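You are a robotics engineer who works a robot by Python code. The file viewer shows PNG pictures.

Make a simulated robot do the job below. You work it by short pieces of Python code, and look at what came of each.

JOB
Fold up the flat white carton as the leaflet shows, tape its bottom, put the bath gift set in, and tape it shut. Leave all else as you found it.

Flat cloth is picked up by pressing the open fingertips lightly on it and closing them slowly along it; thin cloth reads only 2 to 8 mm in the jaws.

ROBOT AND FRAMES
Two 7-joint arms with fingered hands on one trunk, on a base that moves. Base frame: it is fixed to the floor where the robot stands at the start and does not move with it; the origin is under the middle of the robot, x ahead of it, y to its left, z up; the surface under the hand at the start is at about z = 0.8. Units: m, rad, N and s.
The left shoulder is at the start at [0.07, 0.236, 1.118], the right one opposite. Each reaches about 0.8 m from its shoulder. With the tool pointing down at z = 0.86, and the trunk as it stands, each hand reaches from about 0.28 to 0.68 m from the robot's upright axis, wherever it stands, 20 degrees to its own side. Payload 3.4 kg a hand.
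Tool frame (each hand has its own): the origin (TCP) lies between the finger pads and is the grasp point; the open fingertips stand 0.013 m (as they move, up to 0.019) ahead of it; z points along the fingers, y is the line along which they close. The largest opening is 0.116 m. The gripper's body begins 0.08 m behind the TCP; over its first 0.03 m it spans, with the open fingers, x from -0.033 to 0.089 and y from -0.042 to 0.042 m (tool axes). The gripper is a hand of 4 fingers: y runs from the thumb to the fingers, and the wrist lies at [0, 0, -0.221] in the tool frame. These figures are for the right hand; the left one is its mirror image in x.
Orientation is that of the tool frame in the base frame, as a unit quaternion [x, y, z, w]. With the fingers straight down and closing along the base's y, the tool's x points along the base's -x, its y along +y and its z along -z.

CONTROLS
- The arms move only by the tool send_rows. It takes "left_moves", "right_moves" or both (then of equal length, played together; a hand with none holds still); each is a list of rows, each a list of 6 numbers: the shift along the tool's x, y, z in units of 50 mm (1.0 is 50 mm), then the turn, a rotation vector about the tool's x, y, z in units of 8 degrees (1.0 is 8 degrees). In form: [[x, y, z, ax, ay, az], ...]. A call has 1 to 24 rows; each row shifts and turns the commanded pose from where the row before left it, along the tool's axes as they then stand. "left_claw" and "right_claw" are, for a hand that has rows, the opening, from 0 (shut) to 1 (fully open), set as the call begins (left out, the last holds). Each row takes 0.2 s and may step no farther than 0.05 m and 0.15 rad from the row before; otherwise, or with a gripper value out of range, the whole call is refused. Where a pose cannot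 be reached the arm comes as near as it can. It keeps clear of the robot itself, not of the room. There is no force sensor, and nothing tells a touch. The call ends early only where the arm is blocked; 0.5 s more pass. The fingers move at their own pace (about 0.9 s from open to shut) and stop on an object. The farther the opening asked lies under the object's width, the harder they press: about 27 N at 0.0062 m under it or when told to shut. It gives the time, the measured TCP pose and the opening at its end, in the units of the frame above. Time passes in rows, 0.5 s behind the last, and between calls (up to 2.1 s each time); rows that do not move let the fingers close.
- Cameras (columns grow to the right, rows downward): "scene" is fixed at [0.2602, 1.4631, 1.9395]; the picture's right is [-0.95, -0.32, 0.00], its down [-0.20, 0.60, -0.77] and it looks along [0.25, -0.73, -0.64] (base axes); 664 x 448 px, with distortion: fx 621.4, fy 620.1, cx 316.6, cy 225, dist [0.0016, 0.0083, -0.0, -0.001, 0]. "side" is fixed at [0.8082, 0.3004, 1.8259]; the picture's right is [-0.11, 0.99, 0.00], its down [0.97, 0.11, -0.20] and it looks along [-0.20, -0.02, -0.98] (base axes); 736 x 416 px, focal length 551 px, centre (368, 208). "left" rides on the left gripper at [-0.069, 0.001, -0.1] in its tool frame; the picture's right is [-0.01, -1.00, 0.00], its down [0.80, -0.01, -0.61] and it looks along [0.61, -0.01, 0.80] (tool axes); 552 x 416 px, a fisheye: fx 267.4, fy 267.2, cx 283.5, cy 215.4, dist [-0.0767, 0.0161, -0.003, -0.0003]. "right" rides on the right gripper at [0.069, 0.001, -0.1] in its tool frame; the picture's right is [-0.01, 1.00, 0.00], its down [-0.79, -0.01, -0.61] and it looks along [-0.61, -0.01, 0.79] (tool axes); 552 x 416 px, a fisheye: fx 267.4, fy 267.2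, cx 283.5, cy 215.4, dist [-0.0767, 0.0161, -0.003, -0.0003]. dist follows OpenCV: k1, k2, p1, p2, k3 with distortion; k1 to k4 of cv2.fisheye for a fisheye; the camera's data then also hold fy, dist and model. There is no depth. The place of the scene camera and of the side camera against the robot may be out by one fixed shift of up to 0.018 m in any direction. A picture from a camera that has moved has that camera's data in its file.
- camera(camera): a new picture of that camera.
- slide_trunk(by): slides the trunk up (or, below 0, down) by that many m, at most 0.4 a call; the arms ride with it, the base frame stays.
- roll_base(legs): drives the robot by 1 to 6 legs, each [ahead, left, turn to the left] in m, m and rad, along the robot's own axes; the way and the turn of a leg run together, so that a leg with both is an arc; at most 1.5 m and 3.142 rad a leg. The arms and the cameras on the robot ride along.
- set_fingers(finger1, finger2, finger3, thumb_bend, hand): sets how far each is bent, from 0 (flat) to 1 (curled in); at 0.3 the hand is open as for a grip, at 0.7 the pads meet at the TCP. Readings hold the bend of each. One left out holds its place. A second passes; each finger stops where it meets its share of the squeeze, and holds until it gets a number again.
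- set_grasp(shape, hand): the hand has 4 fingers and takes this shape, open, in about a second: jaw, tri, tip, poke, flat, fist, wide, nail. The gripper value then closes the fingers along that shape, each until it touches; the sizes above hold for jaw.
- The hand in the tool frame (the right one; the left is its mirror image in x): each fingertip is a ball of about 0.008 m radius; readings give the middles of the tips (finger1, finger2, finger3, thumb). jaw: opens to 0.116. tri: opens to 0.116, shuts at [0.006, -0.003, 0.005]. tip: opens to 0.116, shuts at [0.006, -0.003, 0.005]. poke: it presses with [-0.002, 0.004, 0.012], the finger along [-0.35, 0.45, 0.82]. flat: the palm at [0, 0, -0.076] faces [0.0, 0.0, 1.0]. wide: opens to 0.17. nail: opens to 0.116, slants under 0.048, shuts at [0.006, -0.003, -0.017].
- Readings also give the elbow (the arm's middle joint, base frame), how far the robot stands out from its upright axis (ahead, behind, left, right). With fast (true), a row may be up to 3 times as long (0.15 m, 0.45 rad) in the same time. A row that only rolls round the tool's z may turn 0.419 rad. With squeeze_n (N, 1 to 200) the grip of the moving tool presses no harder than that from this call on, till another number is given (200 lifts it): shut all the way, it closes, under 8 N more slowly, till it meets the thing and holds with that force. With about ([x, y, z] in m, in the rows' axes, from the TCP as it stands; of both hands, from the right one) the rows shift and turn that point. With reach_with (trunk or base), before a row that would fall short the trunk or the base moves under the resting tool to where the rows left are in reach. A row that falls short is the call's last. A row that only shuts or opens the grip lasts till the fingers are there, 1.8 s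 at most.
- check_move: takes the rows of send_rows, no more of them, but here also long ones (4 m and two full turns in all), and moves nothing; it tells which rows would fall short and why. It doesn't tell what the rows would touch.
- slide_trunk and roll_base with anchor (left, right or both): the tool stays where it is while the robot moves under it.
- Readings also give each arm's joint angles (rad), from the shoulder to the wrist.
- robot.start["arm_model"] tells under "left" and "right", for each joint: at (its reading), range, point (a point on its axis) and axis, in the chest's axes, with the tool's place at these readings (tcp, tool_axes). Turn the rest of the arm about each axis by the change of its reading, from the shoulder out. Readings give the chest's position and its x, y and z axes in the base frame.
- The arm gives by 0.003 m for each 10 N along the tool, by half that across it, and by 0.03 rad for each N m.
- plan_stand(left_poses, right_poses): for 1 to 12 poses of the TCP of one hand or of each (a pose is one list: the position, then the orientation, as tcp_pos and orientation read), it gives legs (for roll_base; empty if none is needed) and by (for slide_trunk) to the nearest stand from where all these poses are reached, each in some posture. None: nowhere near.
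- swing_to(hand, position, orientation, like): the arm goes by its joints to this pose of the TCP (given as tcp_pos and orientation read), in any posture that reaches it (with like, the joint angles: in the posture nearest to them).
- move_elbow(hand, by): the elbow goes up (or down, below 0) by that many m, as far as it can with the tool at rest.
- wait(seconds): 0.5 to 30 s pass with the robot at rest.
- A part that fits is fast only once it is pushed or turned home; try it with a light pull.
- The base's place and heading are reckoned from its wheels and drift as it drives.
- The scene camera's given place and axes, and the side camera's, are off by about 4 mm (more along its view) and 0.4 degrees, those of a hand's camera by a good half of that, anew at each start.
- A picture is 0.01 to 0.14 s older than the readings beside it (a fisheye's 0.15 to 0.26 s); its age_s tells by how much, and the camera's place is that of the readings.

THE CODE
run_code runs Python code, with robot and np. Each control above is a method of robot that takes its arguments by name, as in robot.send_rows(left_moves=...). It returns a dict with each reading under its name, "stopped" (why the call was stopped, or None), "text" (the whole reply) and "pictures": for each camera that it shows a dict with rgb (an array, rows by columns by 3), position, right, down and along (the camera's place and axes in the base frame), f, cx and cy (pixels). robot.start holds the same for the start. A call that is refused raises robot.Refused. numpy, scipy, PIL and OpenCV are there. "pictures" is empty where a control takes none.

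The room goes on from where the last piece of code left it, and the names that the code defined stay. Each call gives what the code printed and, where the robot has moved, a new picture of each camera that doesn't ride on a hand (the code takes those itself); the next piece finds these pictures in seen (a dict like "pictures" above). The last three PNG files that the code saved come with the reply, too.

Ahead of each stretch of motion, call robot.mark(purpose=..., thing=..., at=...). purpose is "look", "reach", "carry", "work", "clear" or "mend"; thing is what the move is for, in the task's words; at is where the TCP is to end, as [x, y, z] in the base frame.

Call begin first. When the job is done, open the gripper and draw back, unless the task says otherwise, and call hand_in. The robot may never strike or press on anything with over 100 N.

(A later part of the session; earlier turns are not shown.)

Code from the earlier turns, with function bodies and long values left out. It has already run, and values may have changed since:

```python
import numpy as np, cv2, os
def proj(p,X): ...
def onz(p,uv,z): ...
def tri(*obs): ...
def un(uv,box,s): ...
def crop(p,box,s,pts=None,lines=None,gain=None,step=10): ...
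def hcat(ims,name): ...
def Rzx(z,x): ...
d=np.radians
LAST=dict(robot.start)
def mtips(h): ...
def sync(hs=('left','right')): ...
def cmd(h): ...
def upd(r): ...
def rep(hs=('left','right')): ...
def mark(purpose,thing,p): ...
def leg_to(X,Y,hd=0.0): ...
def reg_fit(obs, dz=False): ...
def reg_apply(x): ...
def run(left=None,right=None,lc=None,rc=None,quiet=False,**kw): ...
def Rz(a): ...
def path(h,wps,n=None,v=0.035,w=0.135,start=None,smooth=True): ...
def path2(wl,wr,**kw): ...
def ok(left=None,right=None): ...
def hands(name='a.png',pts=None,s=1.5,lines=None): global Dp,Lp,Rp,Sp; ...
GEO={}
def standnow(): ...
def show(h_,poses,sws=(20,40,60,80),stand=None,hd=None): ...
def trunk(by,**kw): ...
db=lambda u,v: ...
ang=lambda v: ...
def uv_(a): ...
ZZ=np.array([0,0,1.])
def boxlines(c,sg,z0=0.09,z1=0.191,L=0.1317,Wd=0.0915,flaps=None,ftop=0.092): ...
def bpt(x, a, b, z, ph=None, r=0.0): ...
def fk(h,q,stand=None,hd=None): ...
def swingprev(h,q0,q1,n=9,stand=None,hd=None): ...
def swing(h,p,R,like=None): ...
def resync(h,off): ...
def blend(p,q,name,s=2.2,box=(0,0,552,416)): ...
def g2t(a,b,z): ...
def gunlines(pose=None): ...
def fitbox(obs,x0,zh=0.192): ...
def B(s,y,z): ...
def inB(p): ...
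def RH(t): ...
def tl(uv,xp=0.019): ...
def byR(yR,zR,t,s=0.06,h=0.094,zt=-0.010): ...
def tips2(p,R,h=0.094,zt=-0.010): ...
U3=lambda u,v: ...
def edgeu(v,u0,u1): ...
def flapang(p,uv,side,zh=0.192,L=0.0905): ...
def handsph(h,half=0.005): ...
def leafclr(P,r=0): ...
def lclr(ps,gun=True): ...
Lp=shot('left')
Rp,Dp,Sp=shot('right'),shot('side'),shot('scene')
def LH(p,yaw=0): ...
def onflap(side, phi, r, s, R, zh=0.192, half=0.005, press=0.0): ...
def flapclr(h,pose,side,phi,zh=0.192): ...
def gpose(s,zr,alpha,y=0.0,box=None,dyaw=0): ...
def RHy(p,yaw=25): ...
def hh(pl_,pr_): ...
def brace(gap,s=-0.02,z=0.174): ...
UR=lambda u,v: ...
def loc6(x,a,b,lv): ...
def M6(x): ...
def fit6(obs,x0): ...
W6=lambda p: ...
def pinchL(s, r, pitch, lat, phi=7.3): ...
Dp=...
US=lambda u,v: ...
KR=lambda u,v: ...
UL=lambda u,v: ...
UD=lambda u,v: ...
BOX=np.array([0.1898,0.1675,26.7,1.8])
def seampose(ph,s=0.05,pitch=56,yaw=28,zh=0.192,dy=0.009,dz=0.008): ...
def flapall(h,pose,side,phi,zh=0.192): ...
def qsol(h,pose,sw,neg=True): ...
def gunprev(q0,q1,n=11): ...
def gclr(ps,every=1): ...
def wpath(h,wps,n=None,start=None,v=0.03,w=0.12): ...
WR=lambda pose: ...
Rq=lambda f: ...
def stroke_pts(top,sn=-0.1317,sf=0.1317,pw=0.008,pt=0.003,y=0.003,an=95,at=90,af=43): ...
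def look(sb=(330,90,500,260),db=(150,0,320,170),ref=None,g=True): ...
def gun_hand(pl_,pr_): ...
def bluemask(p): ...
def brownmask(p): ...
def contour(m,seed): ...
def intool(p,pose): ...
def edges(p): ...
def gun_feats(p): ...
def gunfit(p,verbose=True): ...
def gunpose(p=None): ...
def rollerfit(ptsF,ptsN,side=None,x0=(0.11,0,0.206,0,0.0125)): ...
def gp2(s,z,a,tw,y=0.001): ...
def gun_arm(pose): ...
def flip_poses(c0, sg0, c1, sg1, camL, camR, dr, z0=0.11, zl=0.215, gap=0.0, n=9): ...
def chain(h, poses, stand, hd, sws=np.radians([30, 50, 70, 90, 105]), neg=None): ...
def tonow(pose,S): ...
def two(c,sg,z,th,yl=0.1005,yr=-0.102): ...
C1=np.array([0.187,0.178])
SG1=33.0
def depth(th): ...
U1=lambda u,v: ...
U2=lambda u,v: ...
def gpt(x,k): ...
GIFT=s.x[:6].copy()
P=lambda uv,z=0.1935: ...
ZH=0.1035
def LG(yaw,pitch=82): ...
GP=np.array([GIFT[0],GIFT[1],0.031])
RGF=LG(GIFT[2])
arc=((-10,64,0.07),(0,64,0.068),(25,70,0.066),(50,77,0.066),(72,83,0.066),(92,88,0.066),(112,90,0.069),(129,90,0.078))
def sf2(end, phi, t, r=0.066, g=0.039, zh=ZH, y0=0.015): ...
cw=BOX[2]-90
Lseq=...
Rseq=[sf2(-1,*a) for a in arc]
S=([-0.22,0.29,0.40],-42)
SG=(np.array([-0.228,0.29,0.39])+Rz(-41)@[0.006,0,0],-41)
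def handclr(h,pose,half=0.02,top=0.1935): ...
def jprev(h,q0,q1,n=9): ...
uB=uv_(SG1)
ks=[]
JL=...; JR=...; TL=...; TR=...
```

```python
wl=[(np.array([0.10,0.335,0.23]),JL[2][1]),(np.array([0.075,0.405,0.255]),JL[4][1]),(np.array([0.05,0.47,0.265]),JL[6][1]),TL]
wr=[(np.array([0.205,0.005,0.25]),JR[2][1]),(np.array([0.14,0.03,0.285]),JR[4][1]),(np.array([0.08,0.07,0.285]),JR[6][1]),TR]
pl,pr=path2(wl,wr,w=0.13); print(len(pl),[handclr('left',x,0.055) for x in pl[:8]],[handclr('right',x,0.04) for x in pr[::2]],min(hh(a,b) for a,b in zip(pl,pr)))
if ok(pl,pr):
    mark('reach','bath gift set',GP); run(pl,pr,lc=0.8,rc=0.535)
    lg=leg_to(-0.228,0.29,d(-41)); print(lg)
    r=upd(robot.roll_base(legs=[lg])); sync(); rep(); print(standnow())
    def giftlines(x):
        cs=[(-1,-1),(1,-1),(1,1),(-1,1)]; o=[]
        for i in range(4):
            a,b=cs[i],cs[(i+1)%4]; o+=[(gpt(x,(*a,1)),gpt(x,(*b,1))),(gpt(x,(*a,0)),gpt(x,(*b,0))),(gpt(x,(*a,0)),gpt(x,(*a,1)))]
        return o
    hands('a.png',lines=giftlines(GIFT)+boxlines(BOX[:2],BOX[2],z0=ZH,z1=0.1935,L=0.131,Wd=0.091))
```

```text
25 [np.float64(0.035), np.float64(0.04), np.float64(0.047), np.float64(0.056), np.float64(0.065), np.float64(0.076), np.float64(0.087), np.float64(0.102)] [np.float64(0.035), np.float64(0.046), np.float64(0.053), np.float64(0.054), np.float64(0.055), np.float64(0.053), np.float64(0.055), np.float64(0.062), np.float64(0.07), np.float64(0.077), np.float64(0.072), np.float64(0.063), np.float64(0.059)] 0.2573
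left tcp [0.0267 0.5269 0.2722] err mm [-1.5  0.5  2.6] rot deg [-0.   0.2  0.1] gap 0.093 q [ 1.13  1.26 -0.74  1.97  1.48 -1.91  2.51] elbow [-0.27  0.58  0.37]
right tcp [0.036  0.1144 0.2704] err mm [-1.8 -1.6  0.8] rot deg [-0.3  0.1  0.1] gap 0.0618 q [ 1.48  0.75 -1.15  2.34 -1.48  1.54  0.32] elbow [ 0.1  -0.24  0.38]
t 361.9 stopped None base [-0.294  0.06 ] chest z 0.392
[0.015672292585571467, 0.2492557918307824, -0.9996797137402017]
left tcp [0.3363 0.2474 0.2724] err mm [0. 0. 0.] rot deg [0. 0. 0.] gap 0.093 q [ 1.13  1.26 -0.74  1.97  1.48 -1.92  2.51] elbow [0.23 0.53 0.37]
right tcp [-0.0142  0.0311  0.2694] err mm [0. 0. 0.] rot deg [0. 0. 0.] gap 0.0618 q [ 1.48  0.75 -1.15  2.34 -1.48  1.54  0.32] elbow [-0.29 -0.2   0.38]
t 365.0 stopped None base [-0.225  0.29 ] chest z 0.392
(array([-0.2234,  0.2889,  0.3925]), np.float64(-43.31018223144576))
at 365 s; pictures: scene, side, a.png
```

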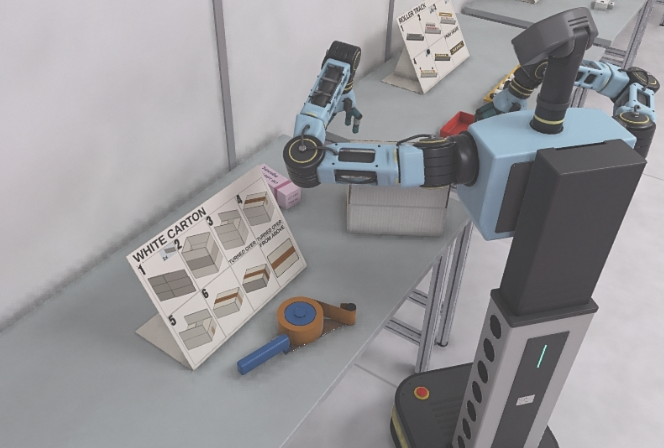

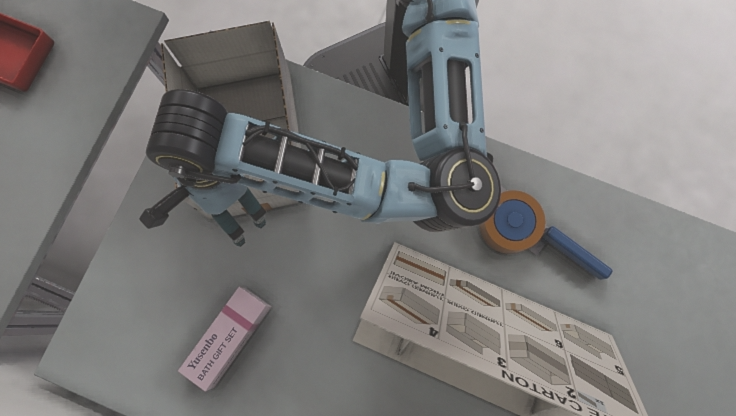

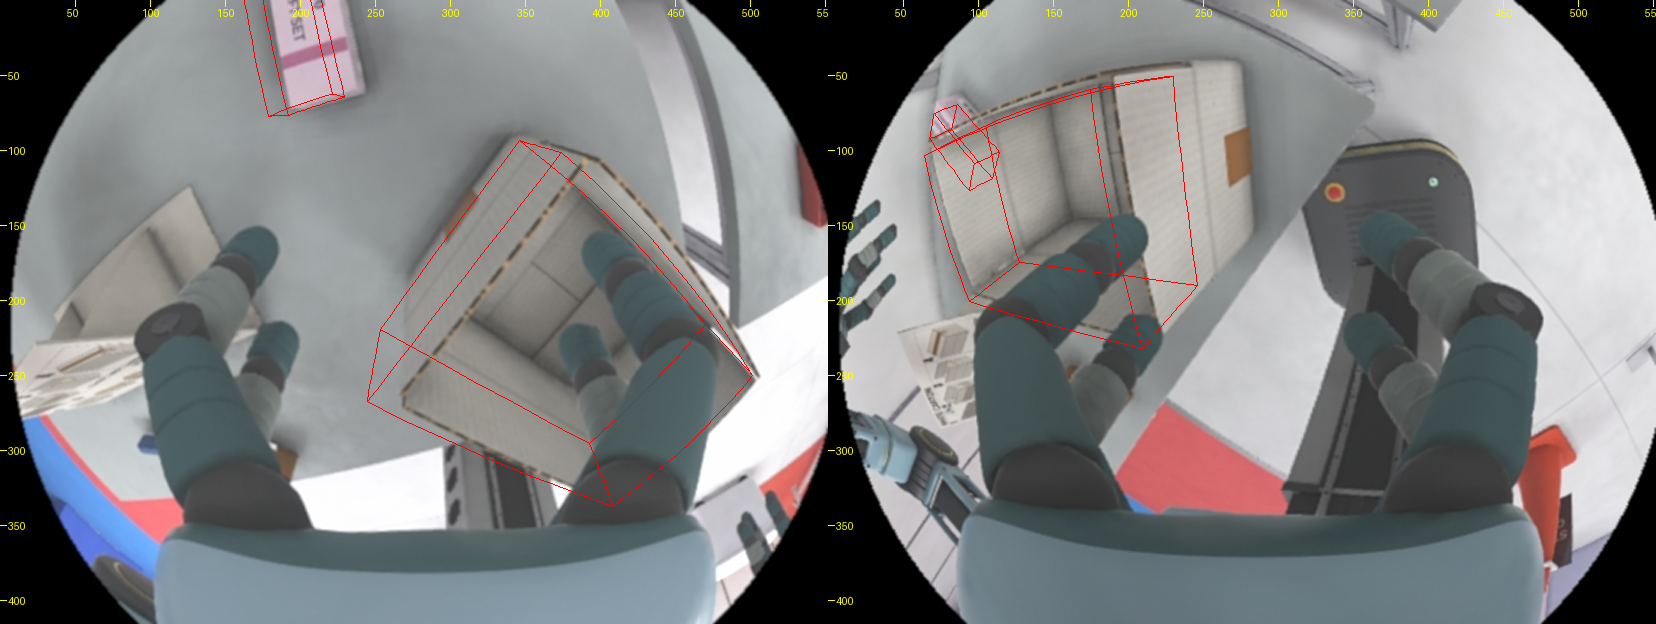

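```python
hcat([crop(Lp,(170,0,290,90),7,gain=True),crop(Lp,(330,70,450,160),7,gain=True)],'a.png')
hcat([crop(Lp,(240,230,330,300),6,gain=True),crop(Lp,(450,200,540,290),6,gain=True),crop(Rp,(310,20,400,100),6,gain=True)],'b.png')
crop(Rp,(50,20,300,230),5,gain=True).save('c.png')
```

```text
at 365 s; pictures: a.png, b.png, c.png
```

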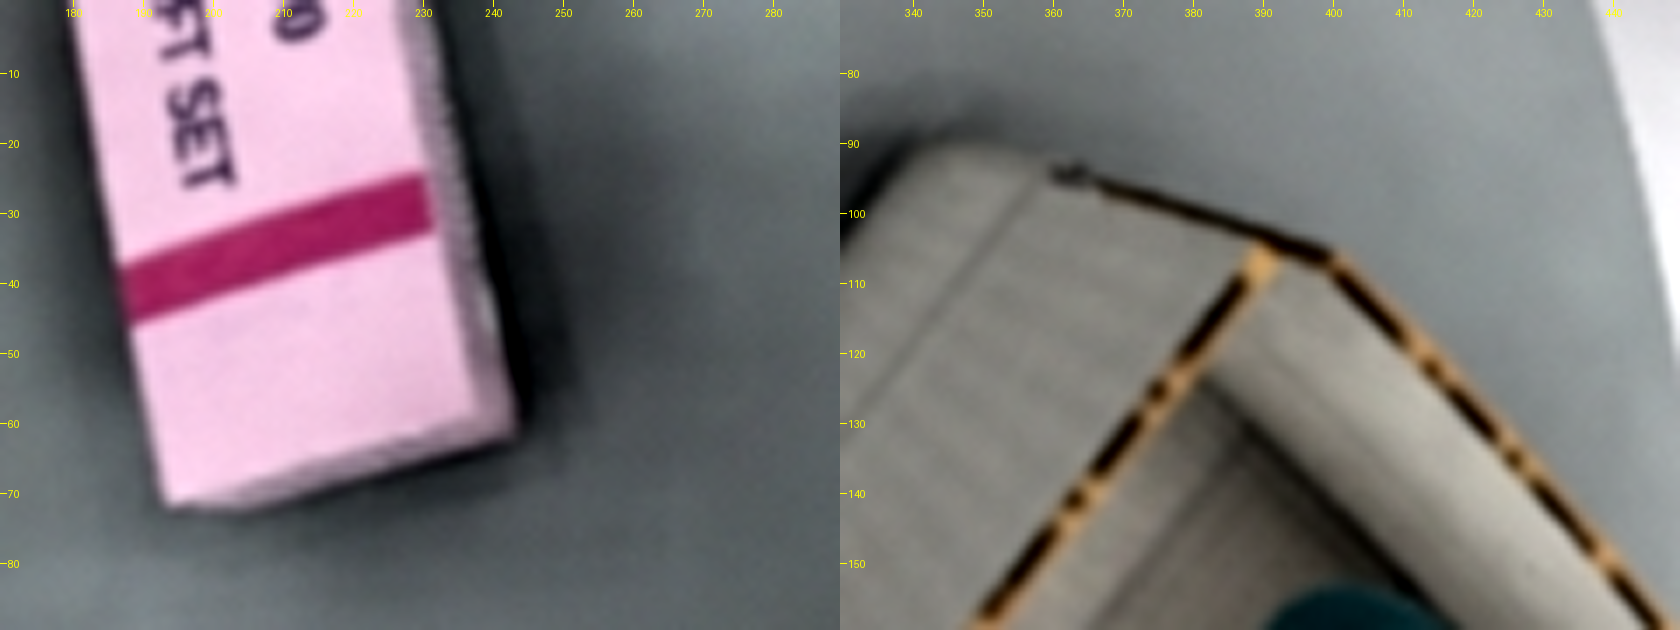

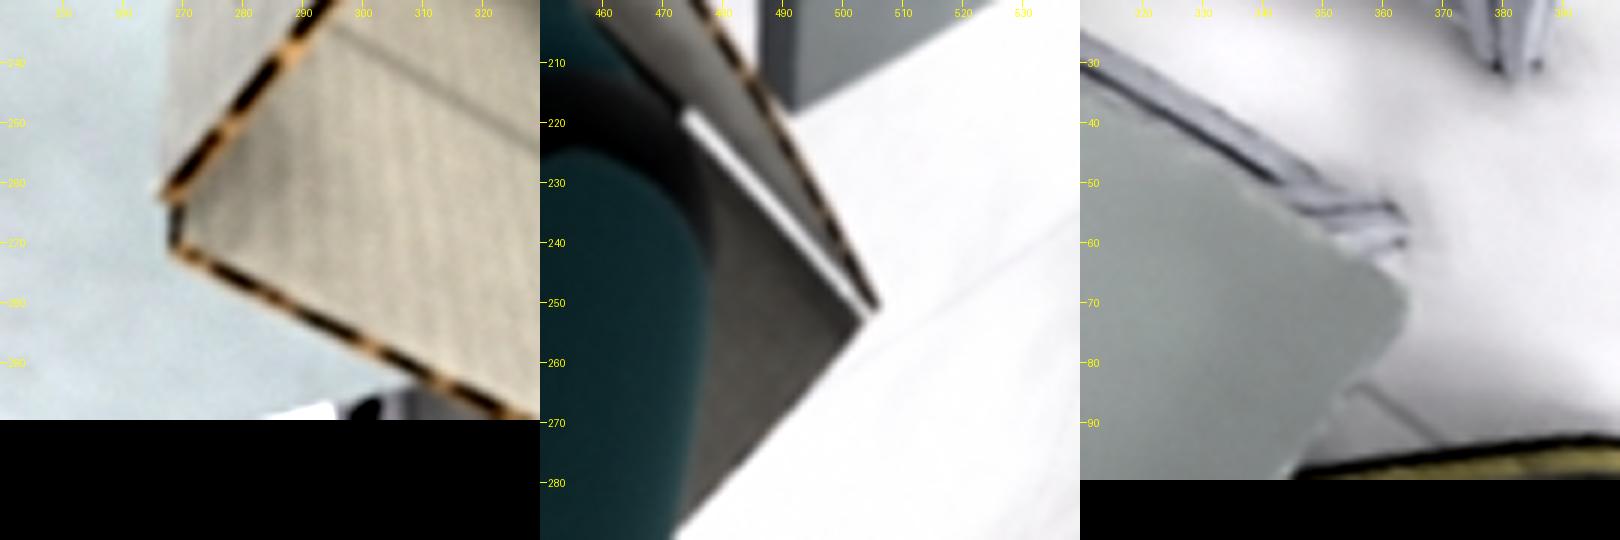

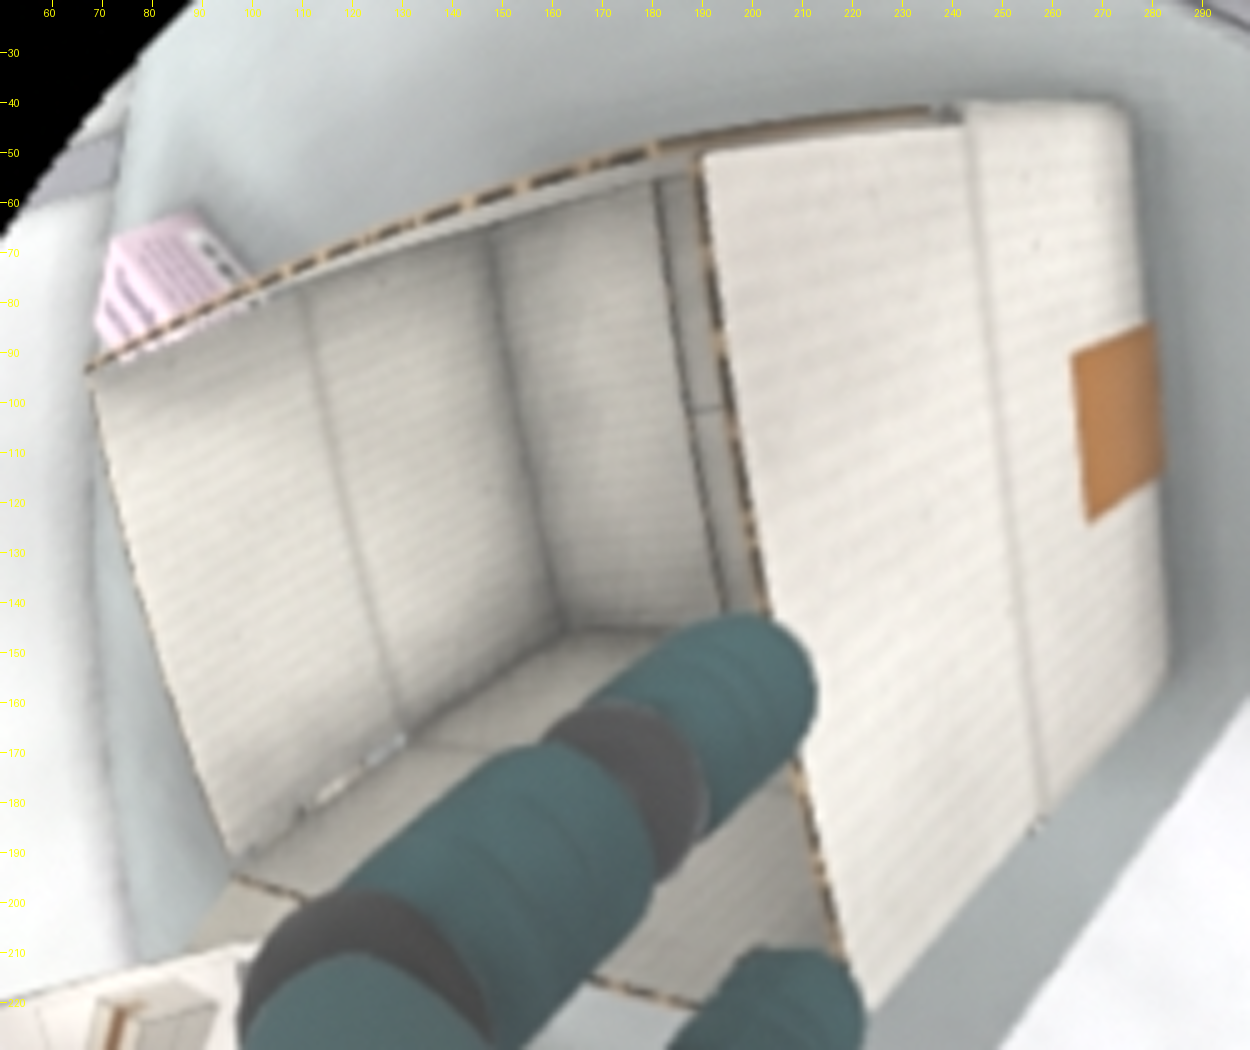

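```python
hands('a.png',lines=giftlines(GIFT)+boxlines(BOX[:2],BOX[2],0,0.1935))
rep()
```

```text
left tcp [0.3363 0.2474 0.2724] err mm [0. 0. 0.] rot deg [0. 0. 0.] gap 0.093 q [ 1.13  1.26 -0.74  1.97  1.48 -1.92  2.51] elbow [0.23 0.53 0.37]
right tcp [-0.0142  0.0311  0.2694] err mm [0. 0. 0.] rot deg [0. 0. 0.] gap 0.0618 q [ 1.48  0.75 -1.15  2.34 -1.48  1.54  0.32] elbow [-0.29 -0.2   0.38]
t 365.0 stopped None base [-0.225  0.29 ] chest z 0.392
at 365 s; pictures: a.png
```

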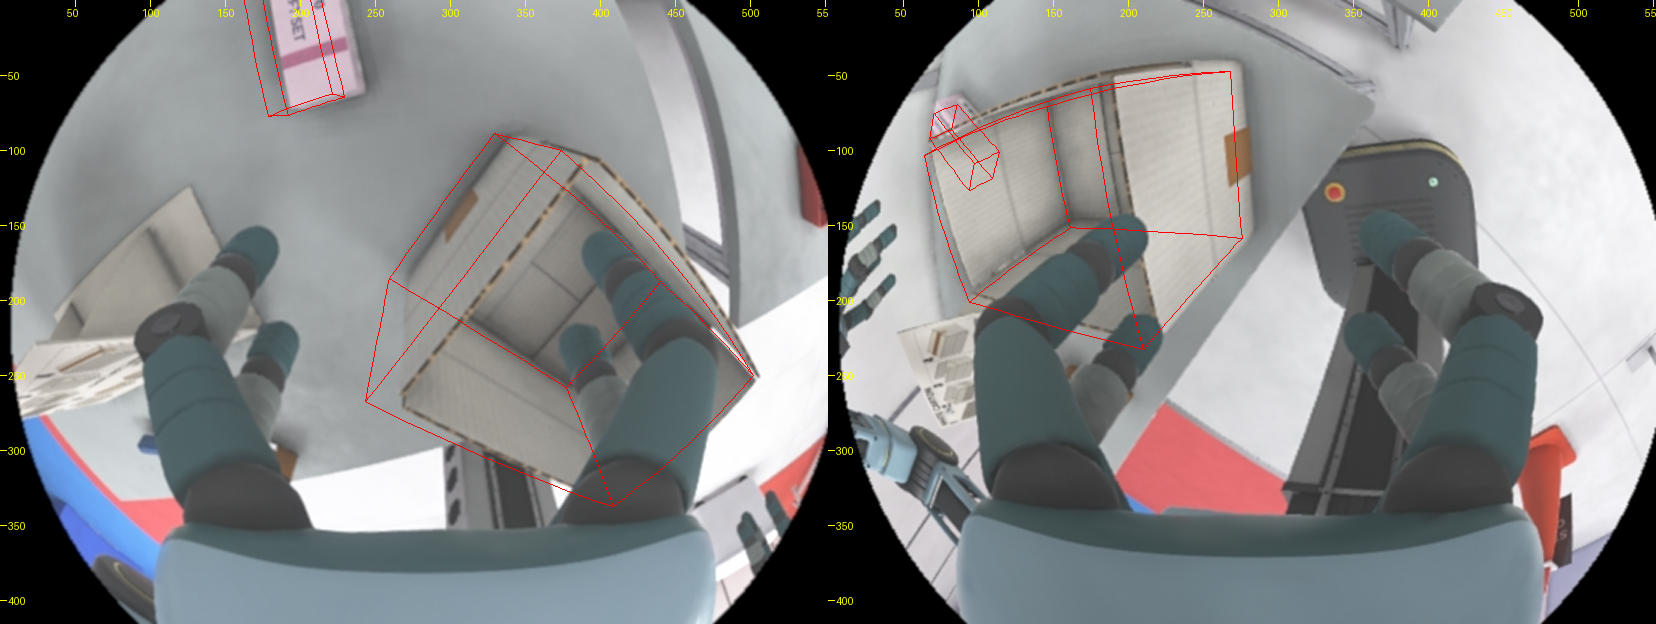

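```python
c0=np.array([0.187,0.178,0]); F=lambda s,y:c0+Rz(33)@[s,y,0.1935]
FT={'rn':F(-0.1242,-0.0899),'rf':F(0.1296,-0.0966),'ln':F(-0.1275,0.0906),'lf':F(0.1259,0.0856),'nr':F(-0.1284,-0.087),'nl':F(-0.131,0.0876),'fr':F(0.1349,-0.0922),'fl':F(0.1318,0.0837)}
obs=[(Lp,(193,71.5),gpt(GIFT,(-1,1,1))),(Lp,(237.5,58.5),gpt(GIFT,(-1,-1,1))),(Lp,(243.5,61.5),gpt(GIFT,(-1,-1,0))),
(Lp,(390.5,105),FT['fr']),(Lp,(267,262),FT['fl']),(Lp,(399.5,106.5),FT['rf']),(Lp,(506,251),FT['rn']),(Lp,(268.5,271),FT['lf']),(Lp,(504,253),FT['nr']),
(Rp,(189.5,50),FT['nr']),(Rp,(180.5,49.5),FT['rn']),(Rp,(66.5,93.5),FT['rf']),(Rp,(96,194.5),FT['lf'])]
xr=reg_fit(obs); print(np.degrees(xr[2]))
for p_,uv,X in obs: print(uv,np.round(proj(p_,Rz(np.degrees(xr[2]))@X+[xr[0],xr[1],0])[0]-uv,1))
print(proj(Rp,[xr[0],xr[1],0]))
```

```text
fit [-0.0106 -0.0115 -0.0185  0.    ] rms 1.5962963694285934
-1.0580539280163903
(193, 71.5) [0.2 0.5]
(237.5, 58.5) [-0.   0.3]
(243.5, 61.5) [0.2 0. ]
(390.5, 105) [ 1.2 -0.7]
(267, 262) [-0.5  3.9]
(399.5, 106.5) [ 0.3 -1.8]
(506, 251) [ 0.  -1.4]
(268.5, 271) [ 2.3 -1.1]
(504, 253) [ 1.4 -0.6]
(189.5, 50) [-3.6  3.2]
(180.5, 49.5) [1.3 1.5]
(66.5, 93.5) [-0.  1.]
(96, 194.5) [1.3 2.1]
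[[366.8166  73.3257]]
at 365 s; pictures: none, as the robot has not moved
```

```python
reg_apply(xr); sync(); rep(); print(standnow())
hands('a.png',lines=giftlines(GIFT)+boxlines(BOX[:2],BOX[2],0,0.1935),pts=list(FT.values()))
hcat([crop(Dp,(230,30,470,330),3,lines=giftlines(GIFT)+boxlines(BOX[:2],BOX[2],0,0.1935),step=20),crop(Sp,(280,60,560,300),3.5,lines=giftlines(GIFT)+boxlines(BOX[:2],BOX[2],0,0.1935),step=20)],'b.png')
for p,R in Lseq: print(np.round(p,3),np.round(R[:,2],2),np.round(R[:,0],2))
print(GP,RGF)
```

```text
left tcp [0.342  0.2652 0.2724] err mm [0. 0. 0.] rot deg [0. 0. 0.] gap 0.093 q [ 1.13  1.26 -0.74  1.97  1.48 -1.92  2.51] elbow [0.24 0.54 0.37]
right tcp [-0.0044  0.0425  0.2694] err mm [0. 0. 0.] rot deg [0. 0. 0.] gap 0.0618 q [ 1.48  0.75 -1.15  2.34 -1.48  1.54  0.32] elbow [-0.28 -0.2   0.38]
t 365.0 stopped None base [-0.22   0.298] chest z 0.392
(array([-0.2184,  0.2964,  0.3925]), np.float64(-42.252128303429366))
[0.341 0.277 0.27 ] [ 0.14 -0.03 -0.99] [-0.97  0.21 -0.14]
[0.45 0.29 0.2 ] [ 0.14 -0.03 -0.99] [-0.97  0.21 -0.14]
[0.533 0.292 0.131] [ 0.14 -0.03 -0.99] [-0.97  0.21 -0.14]
[0.533 0.292 0.031] [ 0.14 -0.03 -0.99] [-0.97  0.21 -0.14]
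[0.503 0.292 0.151] [ 0.13 -0.05 -0.99] [-0.93  0.34 -0.14]
[0.42  0.26  0.235] [ 0.11 -0.09 -0.99] [-0.76  0.64 -0.14]
[0.3   0.22  0.245] [ 0.05 -0.13 -0.99] [-0.34  0.93 -0.14]
[0.19  0.177 0.245] [-0.03 -0.14 -0.99] [ 0.23  0.96 -0.14]
[0.19  0.177 0.19 ] [-0.03 -0.14 -0.99] [ 0.23  0.96 -0.14]
[0.19  0.177 0.16 ] [ 0.03 -0.14 -0.99] [-0.2   0.97 -0.14]
[0.19  0.177 0.14 ] [ 0.07 -0.12 -0.99] [-0.52  0.84 -0.14]
[0.19  0.177 0.04 ] [ 0.07 -0.12 -0.99] [-0.52  0.84 -0.14]
[0.19  0.177 0.14 ] [ 0.07 -0.12 -0.99] [-0.52  0.84 -0.14]
[0.232 0.204 0.23 ] [ 0.07 -0.12 -0.99] [-0.52  0.84 -0.14]
[0.326 0.262 0.23 ] [ 0.07 -0.12 -0.99] [-0.52  0.84 -0.14]
[0.343 0.29  0.158] [-0.37 -0.23 -0.9 ] [-0.53  0.85  0.  ]
[0.333 0.284 0.159] [-0.37 -0.23 -0.9 ] [-0.53  0.85  0.  ]
[0.309 0.269 0.159] [-0.29 -0.18 -0.94] [-0.53  0.85  0.  ]
[0.288 0.256 0.15 ] [-0.19 -0.12 -0.97] [-0.53  0.85  0.  ]
[0.275 0.248 0.134] [-0.1  -0.06 -0.99] [-0.53  0.85  0.  ]
[0.269 0.244 0.115] [-0.03 -0.02 -1.  ] [-0.53  0.85  0.  ]
[0.268 0.243 0.092] [-0. -0. -1.] [-0.53  0.85  0.  ]
[0.268 0.244 0.068] [-0. -0. -1.] [-0.53  0.85  0.  ]
[0.5329 0.2922 0.031 ] [[-0.9682  0.2099  0.1361]
 [ 0.2079  0.9777 -0.0292]
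 [-0.1392 -0.     -0.9903]]
at 365 s; pictures: a.png, b.png
```

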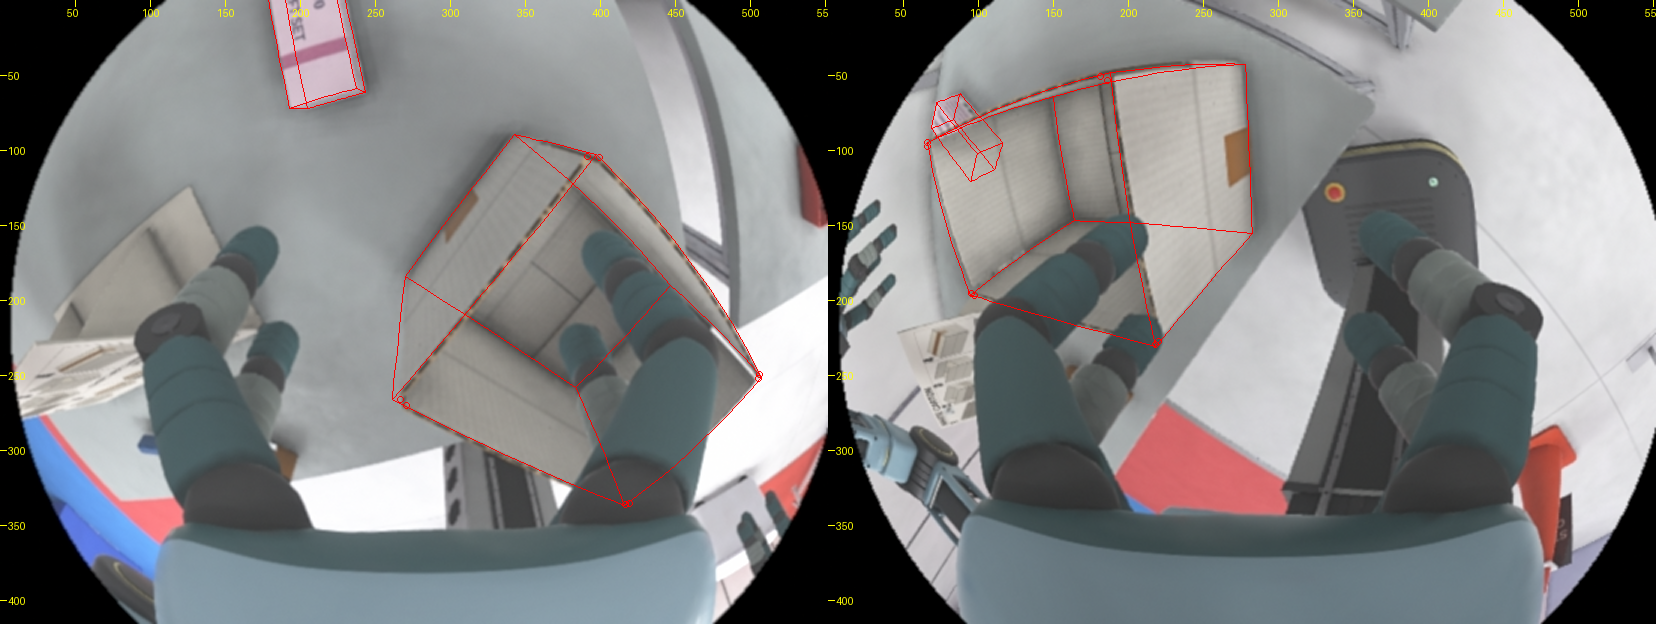

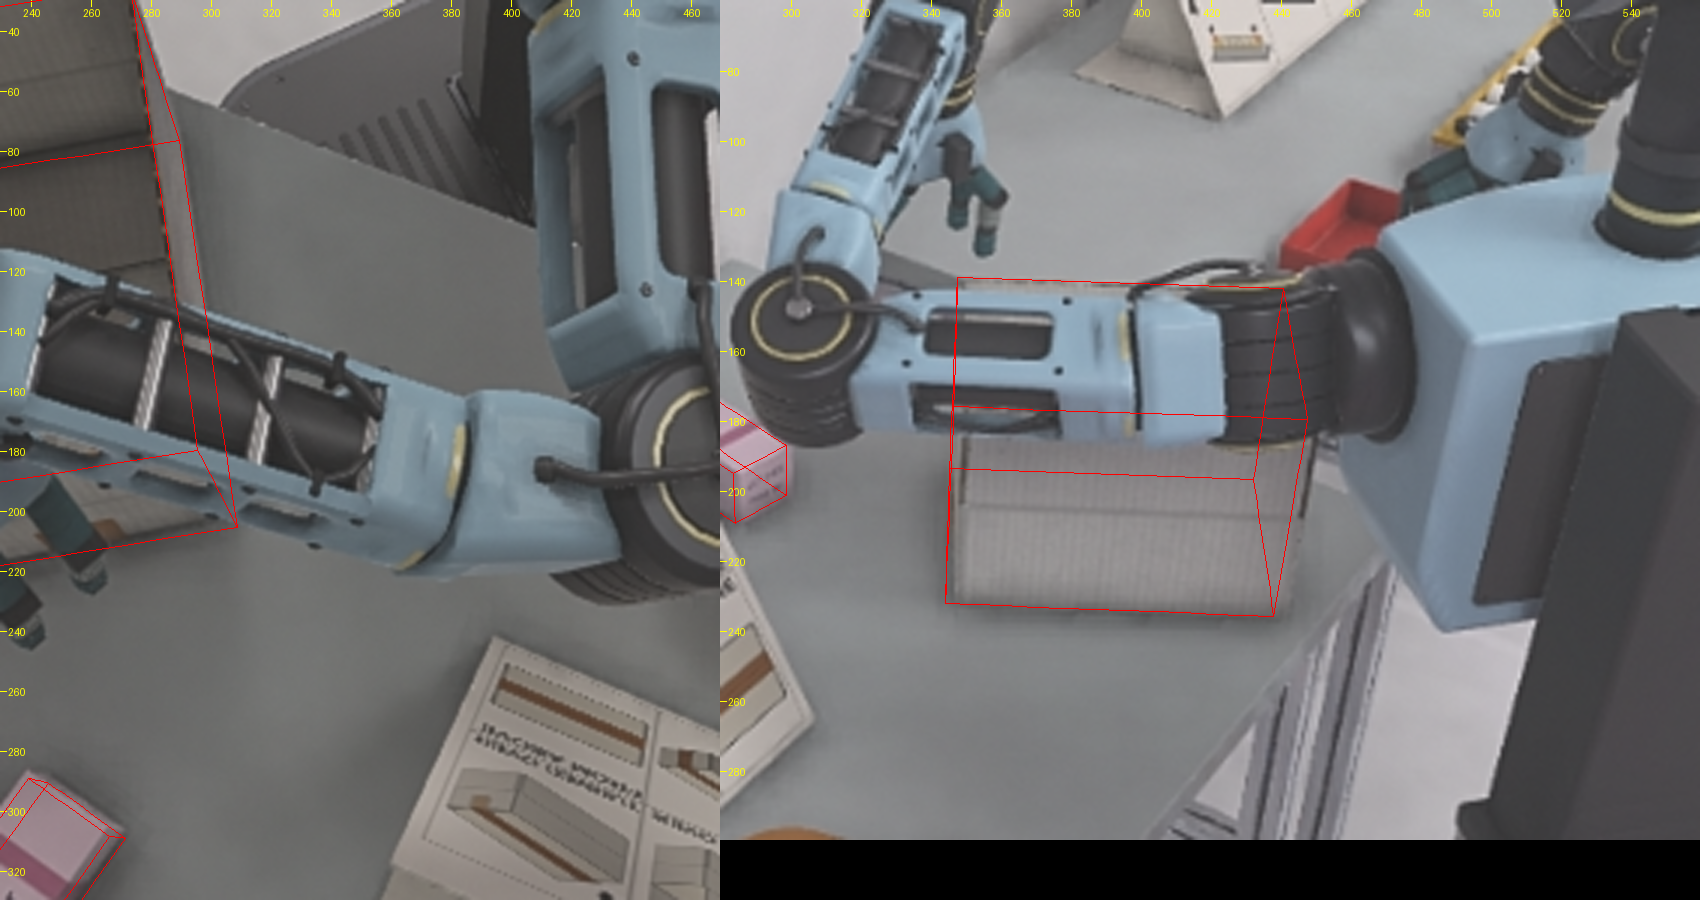

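```python
pl=path('left',[((0.45,0.285,0.205),LG(-15)),((0.525,0.292,0.125),RGF),((0.531,0.2925,0.095),RGF)])
print(len(pl),[handclr('left',p_,0.047) for p_ in pl[::2]],lclr(pl[::3],gun=False))
if ok(pl):
    mark('reach','bath gift set',GP)
    run(pl,lc=0.8)
    hands('a.png',lines=giftlines(GIFT))
    crop(Lp,(130,0,440,330),3.5,lines=giftlines(GIFT),step=20).save('b.png')
```

```text
11 [np.float64(0.062), np.float64(0.055), np.float64(0.077), np.float64(0.109), np.float64(0.141), np.float64(0.145)] [[0.177 0.15  0.141 0.139]
 [0.255 0.215 0.155 0.087]]
left tcp [0.5307 0.2905 0.0966] err mm [-0.3 -2.   1.6] rot deg [ 0.   0.  -0.1] gap 0.093 q [ 1.01  0.96 -0.86  1.04  1.12 -1.49  2.06] elbow [0.25 0.47 0.31]
t 368.3 stopped None base [-0.22   0.298] chest z 0.393
at 368 s; pictures: scene, side, a.png, b.png
```

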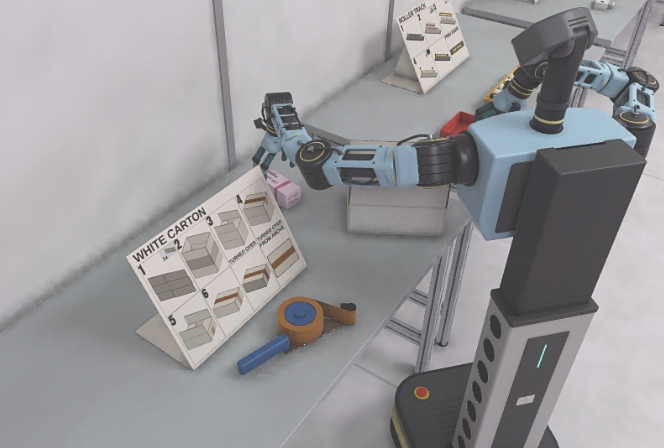

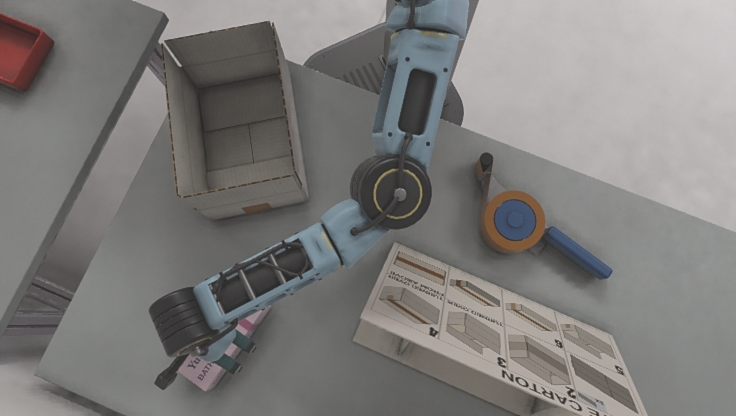

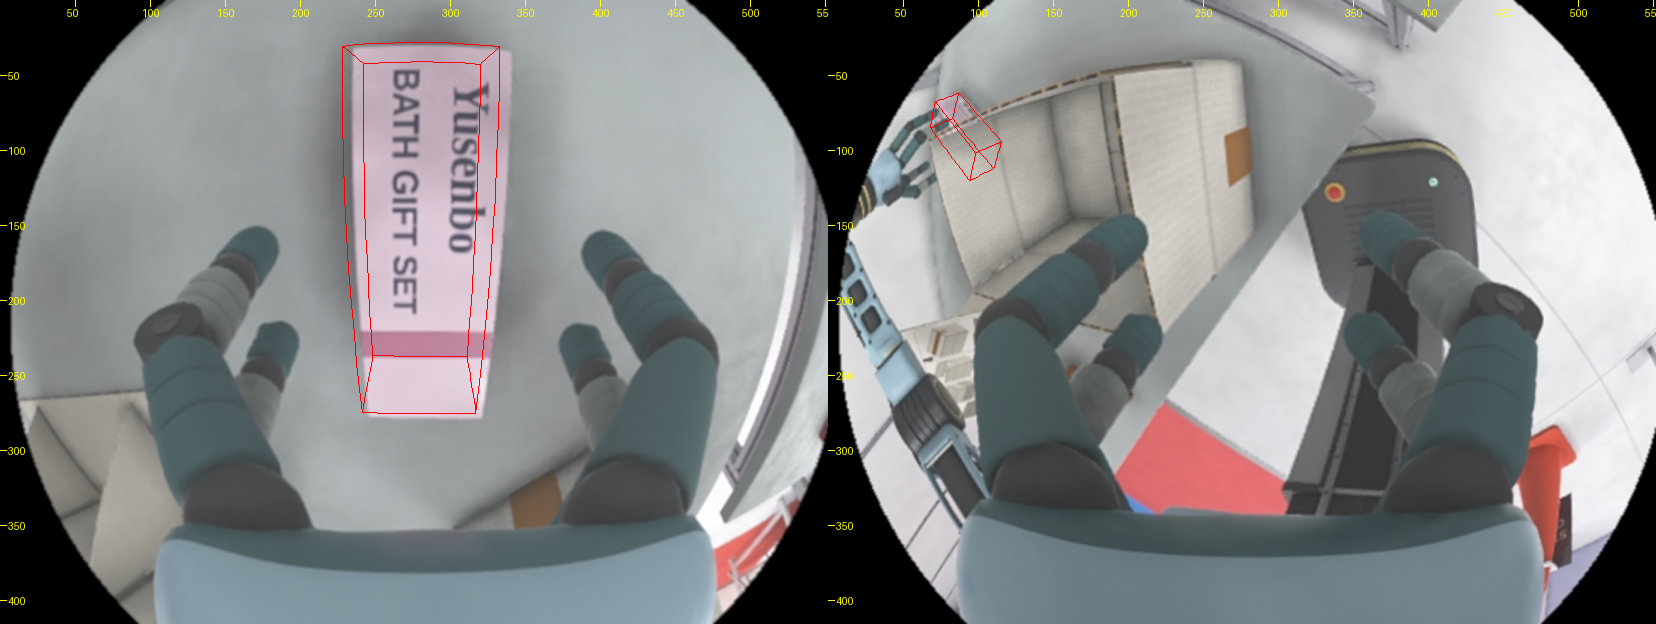

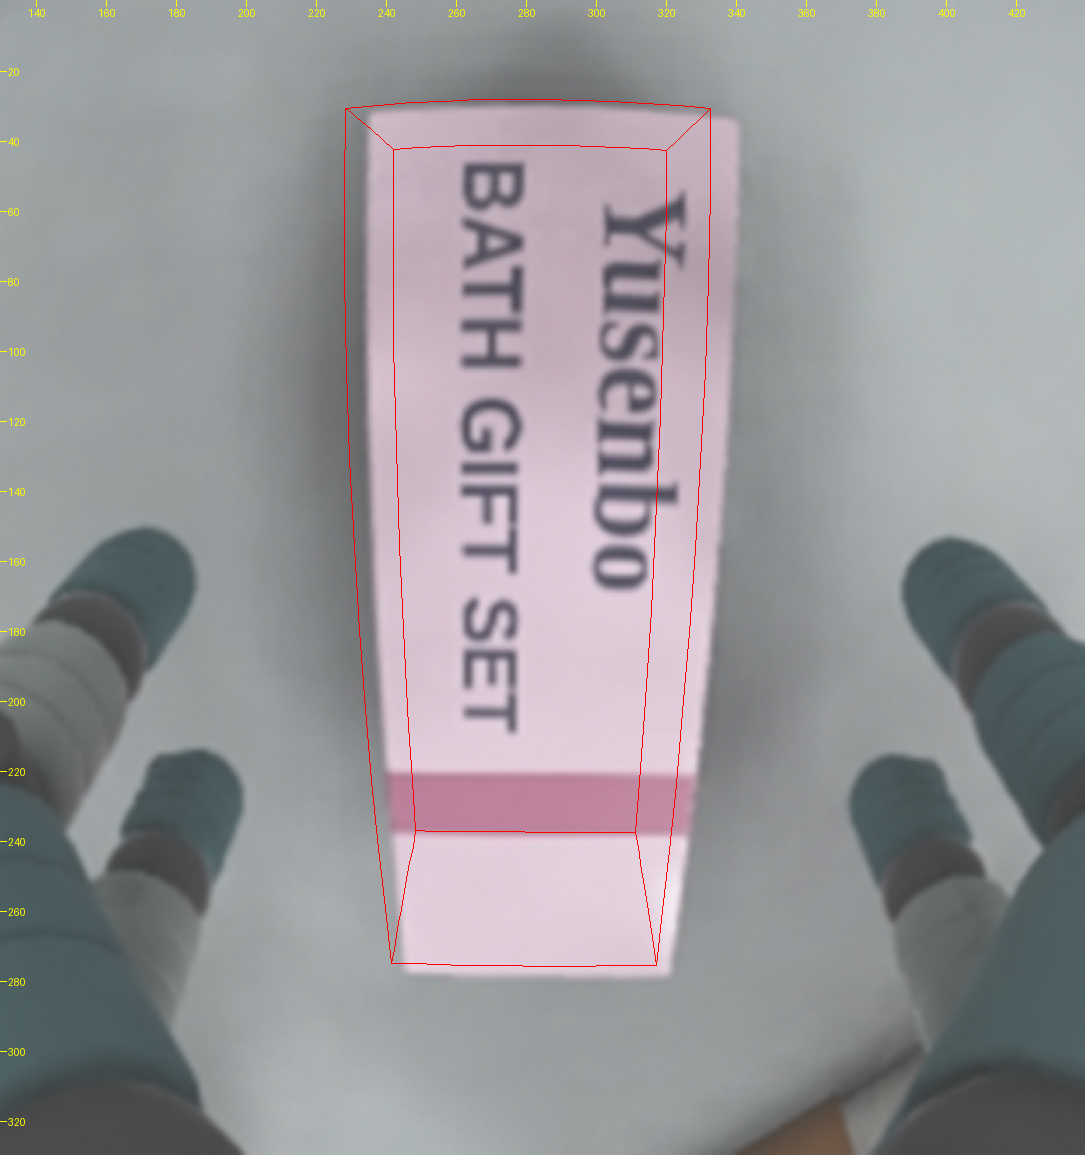

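```python
bx_=(130,0,440,330)
cs=[un(u,bx_,3.5) for u in [(369,113),(739,120),(404,973),(671,977)]]
for z_ in (0.0527,0.055):
    P=np.array([onz(Lp,u,z_) for u in cs]); print(P.round(4)); print('ctr',P.mean(0),'w',np.linalg.norm(P[0]-P[1]),np.linalg.norm(P[2]-P[3]),'l',np.linalg.norm(P[0]-P[2]),np.linalg.norm(P[1]-P[3]),'yaw',np.degrees(np.arctan2(*((P[0]+P[1]-P[2]-P[3])[1::-1]))))
Lp0=obs[0][0]
# earlier picture in the corrected frame
q_=dict(Lp0); M=Rz(-np.degrees(xr[2])); q_['position']=M@(np.array(Lp0['position'])-[xr[0],xr[1],0]); q_['right'],q_['down'],q_['along']=[M@np.array(Lp0[k]) for k in ('right','down','along')]
print(tri((Lp,cs[2]),(q_,(193,71.5))),tri((Lp,cs[3]),(q_,(237.5,58.5))))
Dp2=dict(Dp); Dp2['position']=np.array(Dp['position'])+[0.005,0.003,0]
crop(Dp2,(150,10,320,230),6,lines=boxlines(BOX[:2],BOX[2],0,0.1935)+boxlines(BOX[:2],BOX[2],0.1035,0.1035),gain=True).save('b.png')
```

```text
[[0.6209 0.2993 0.0527]
 [0.6083 0.2414 0.0527]
 [0.4518 0.3368 0.0527]
 [0.4385 0.2789 0.0527]]
ctr [0.5299 0.2891 0.0527] w 0.05917339114712605 0.0594858431994464 l 0.1732224052575363 0.17386213703880815 yaw -12.482519735695526
[[0.6203 0.299  0.055 ]
 [0.6079 0.242  0.055 ]
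 [0.4538 0.336  0.055 ]
 [0.4407 0.2789 0.055 ]]
ctr [0.5307 0.289  0.055 ] w 0.05827741484930913 0.05858513589622904 l 0.1705995511950456 0.1712295964516504 yaw -12.482519735695524
(array([0.4549, 0.3365, 0.0565]), array([0.001, 0.001])) (array([0.4426, 0.2799, 0.0572]), array([0.0011, 0.0011]))
at 368 s; pictures: b.png
```

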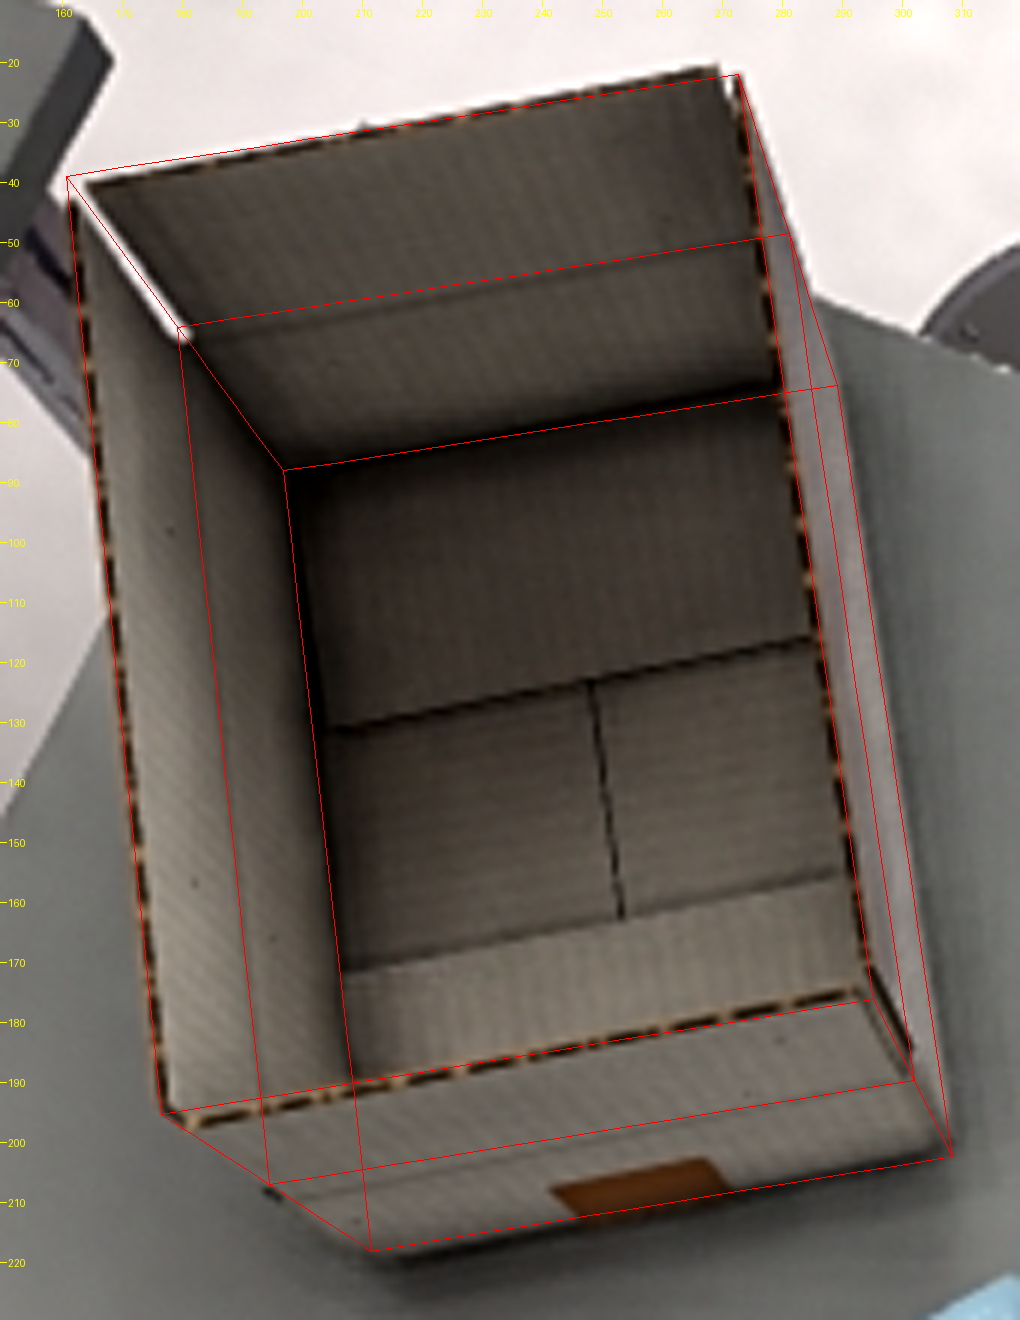

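```python
GIFT[:]=[0.5303,0.289,-12.4,0.172,0.0588,0.054]
resync('left',[-0.0003,-0.002,0.0016])
GP=np.array([0.5303,0.289,0.031]); RGF=LG(-12.4)
pl=path('left',[(GP,RGF)],v=0.03)
if ok(pl):
    run(pl)
    run([cmd('left')],lc=0,squeeze_n=20)
    print(mtips('left').round(4))
    hands('a.png',lines=giftlines(GIFT))
```

```text
left tcp [0.5306 0.2892 0.0299] err mm [ 0.3  0.2 -1.1] rot deg [0.1 0.2 0.2] gap 0.093 q [ 0.95  0.89 -0.92  0.92  1.13 -1.33  2.03] elbow [0.24 0.46 0.3 ]
t 369.7 stopped None base [-0.22   0.298] chest z 0.394
left tcp [0.5308 0.2893 0.0298] err mm [ 0.5  0.3 -1.2] rot deg [-0.   0.2  0.3] gap 0.0514 q [ 0.95  0.89 -0.92  0.92  1.13 -1.33  2.03] elbow [0.24 0.46 0.3 ]
t 371.8 stopped None base [-0.22   0.298] chest z 0.394
[[0.5567 0.3193 0.0278]
 [0.5211 0.3278 0.0227]
 [0.5066 0.2615 0.0225]
 [0.542  0.2536 0.0281]]
at 372 s; pictures: scene, side, a.png
```

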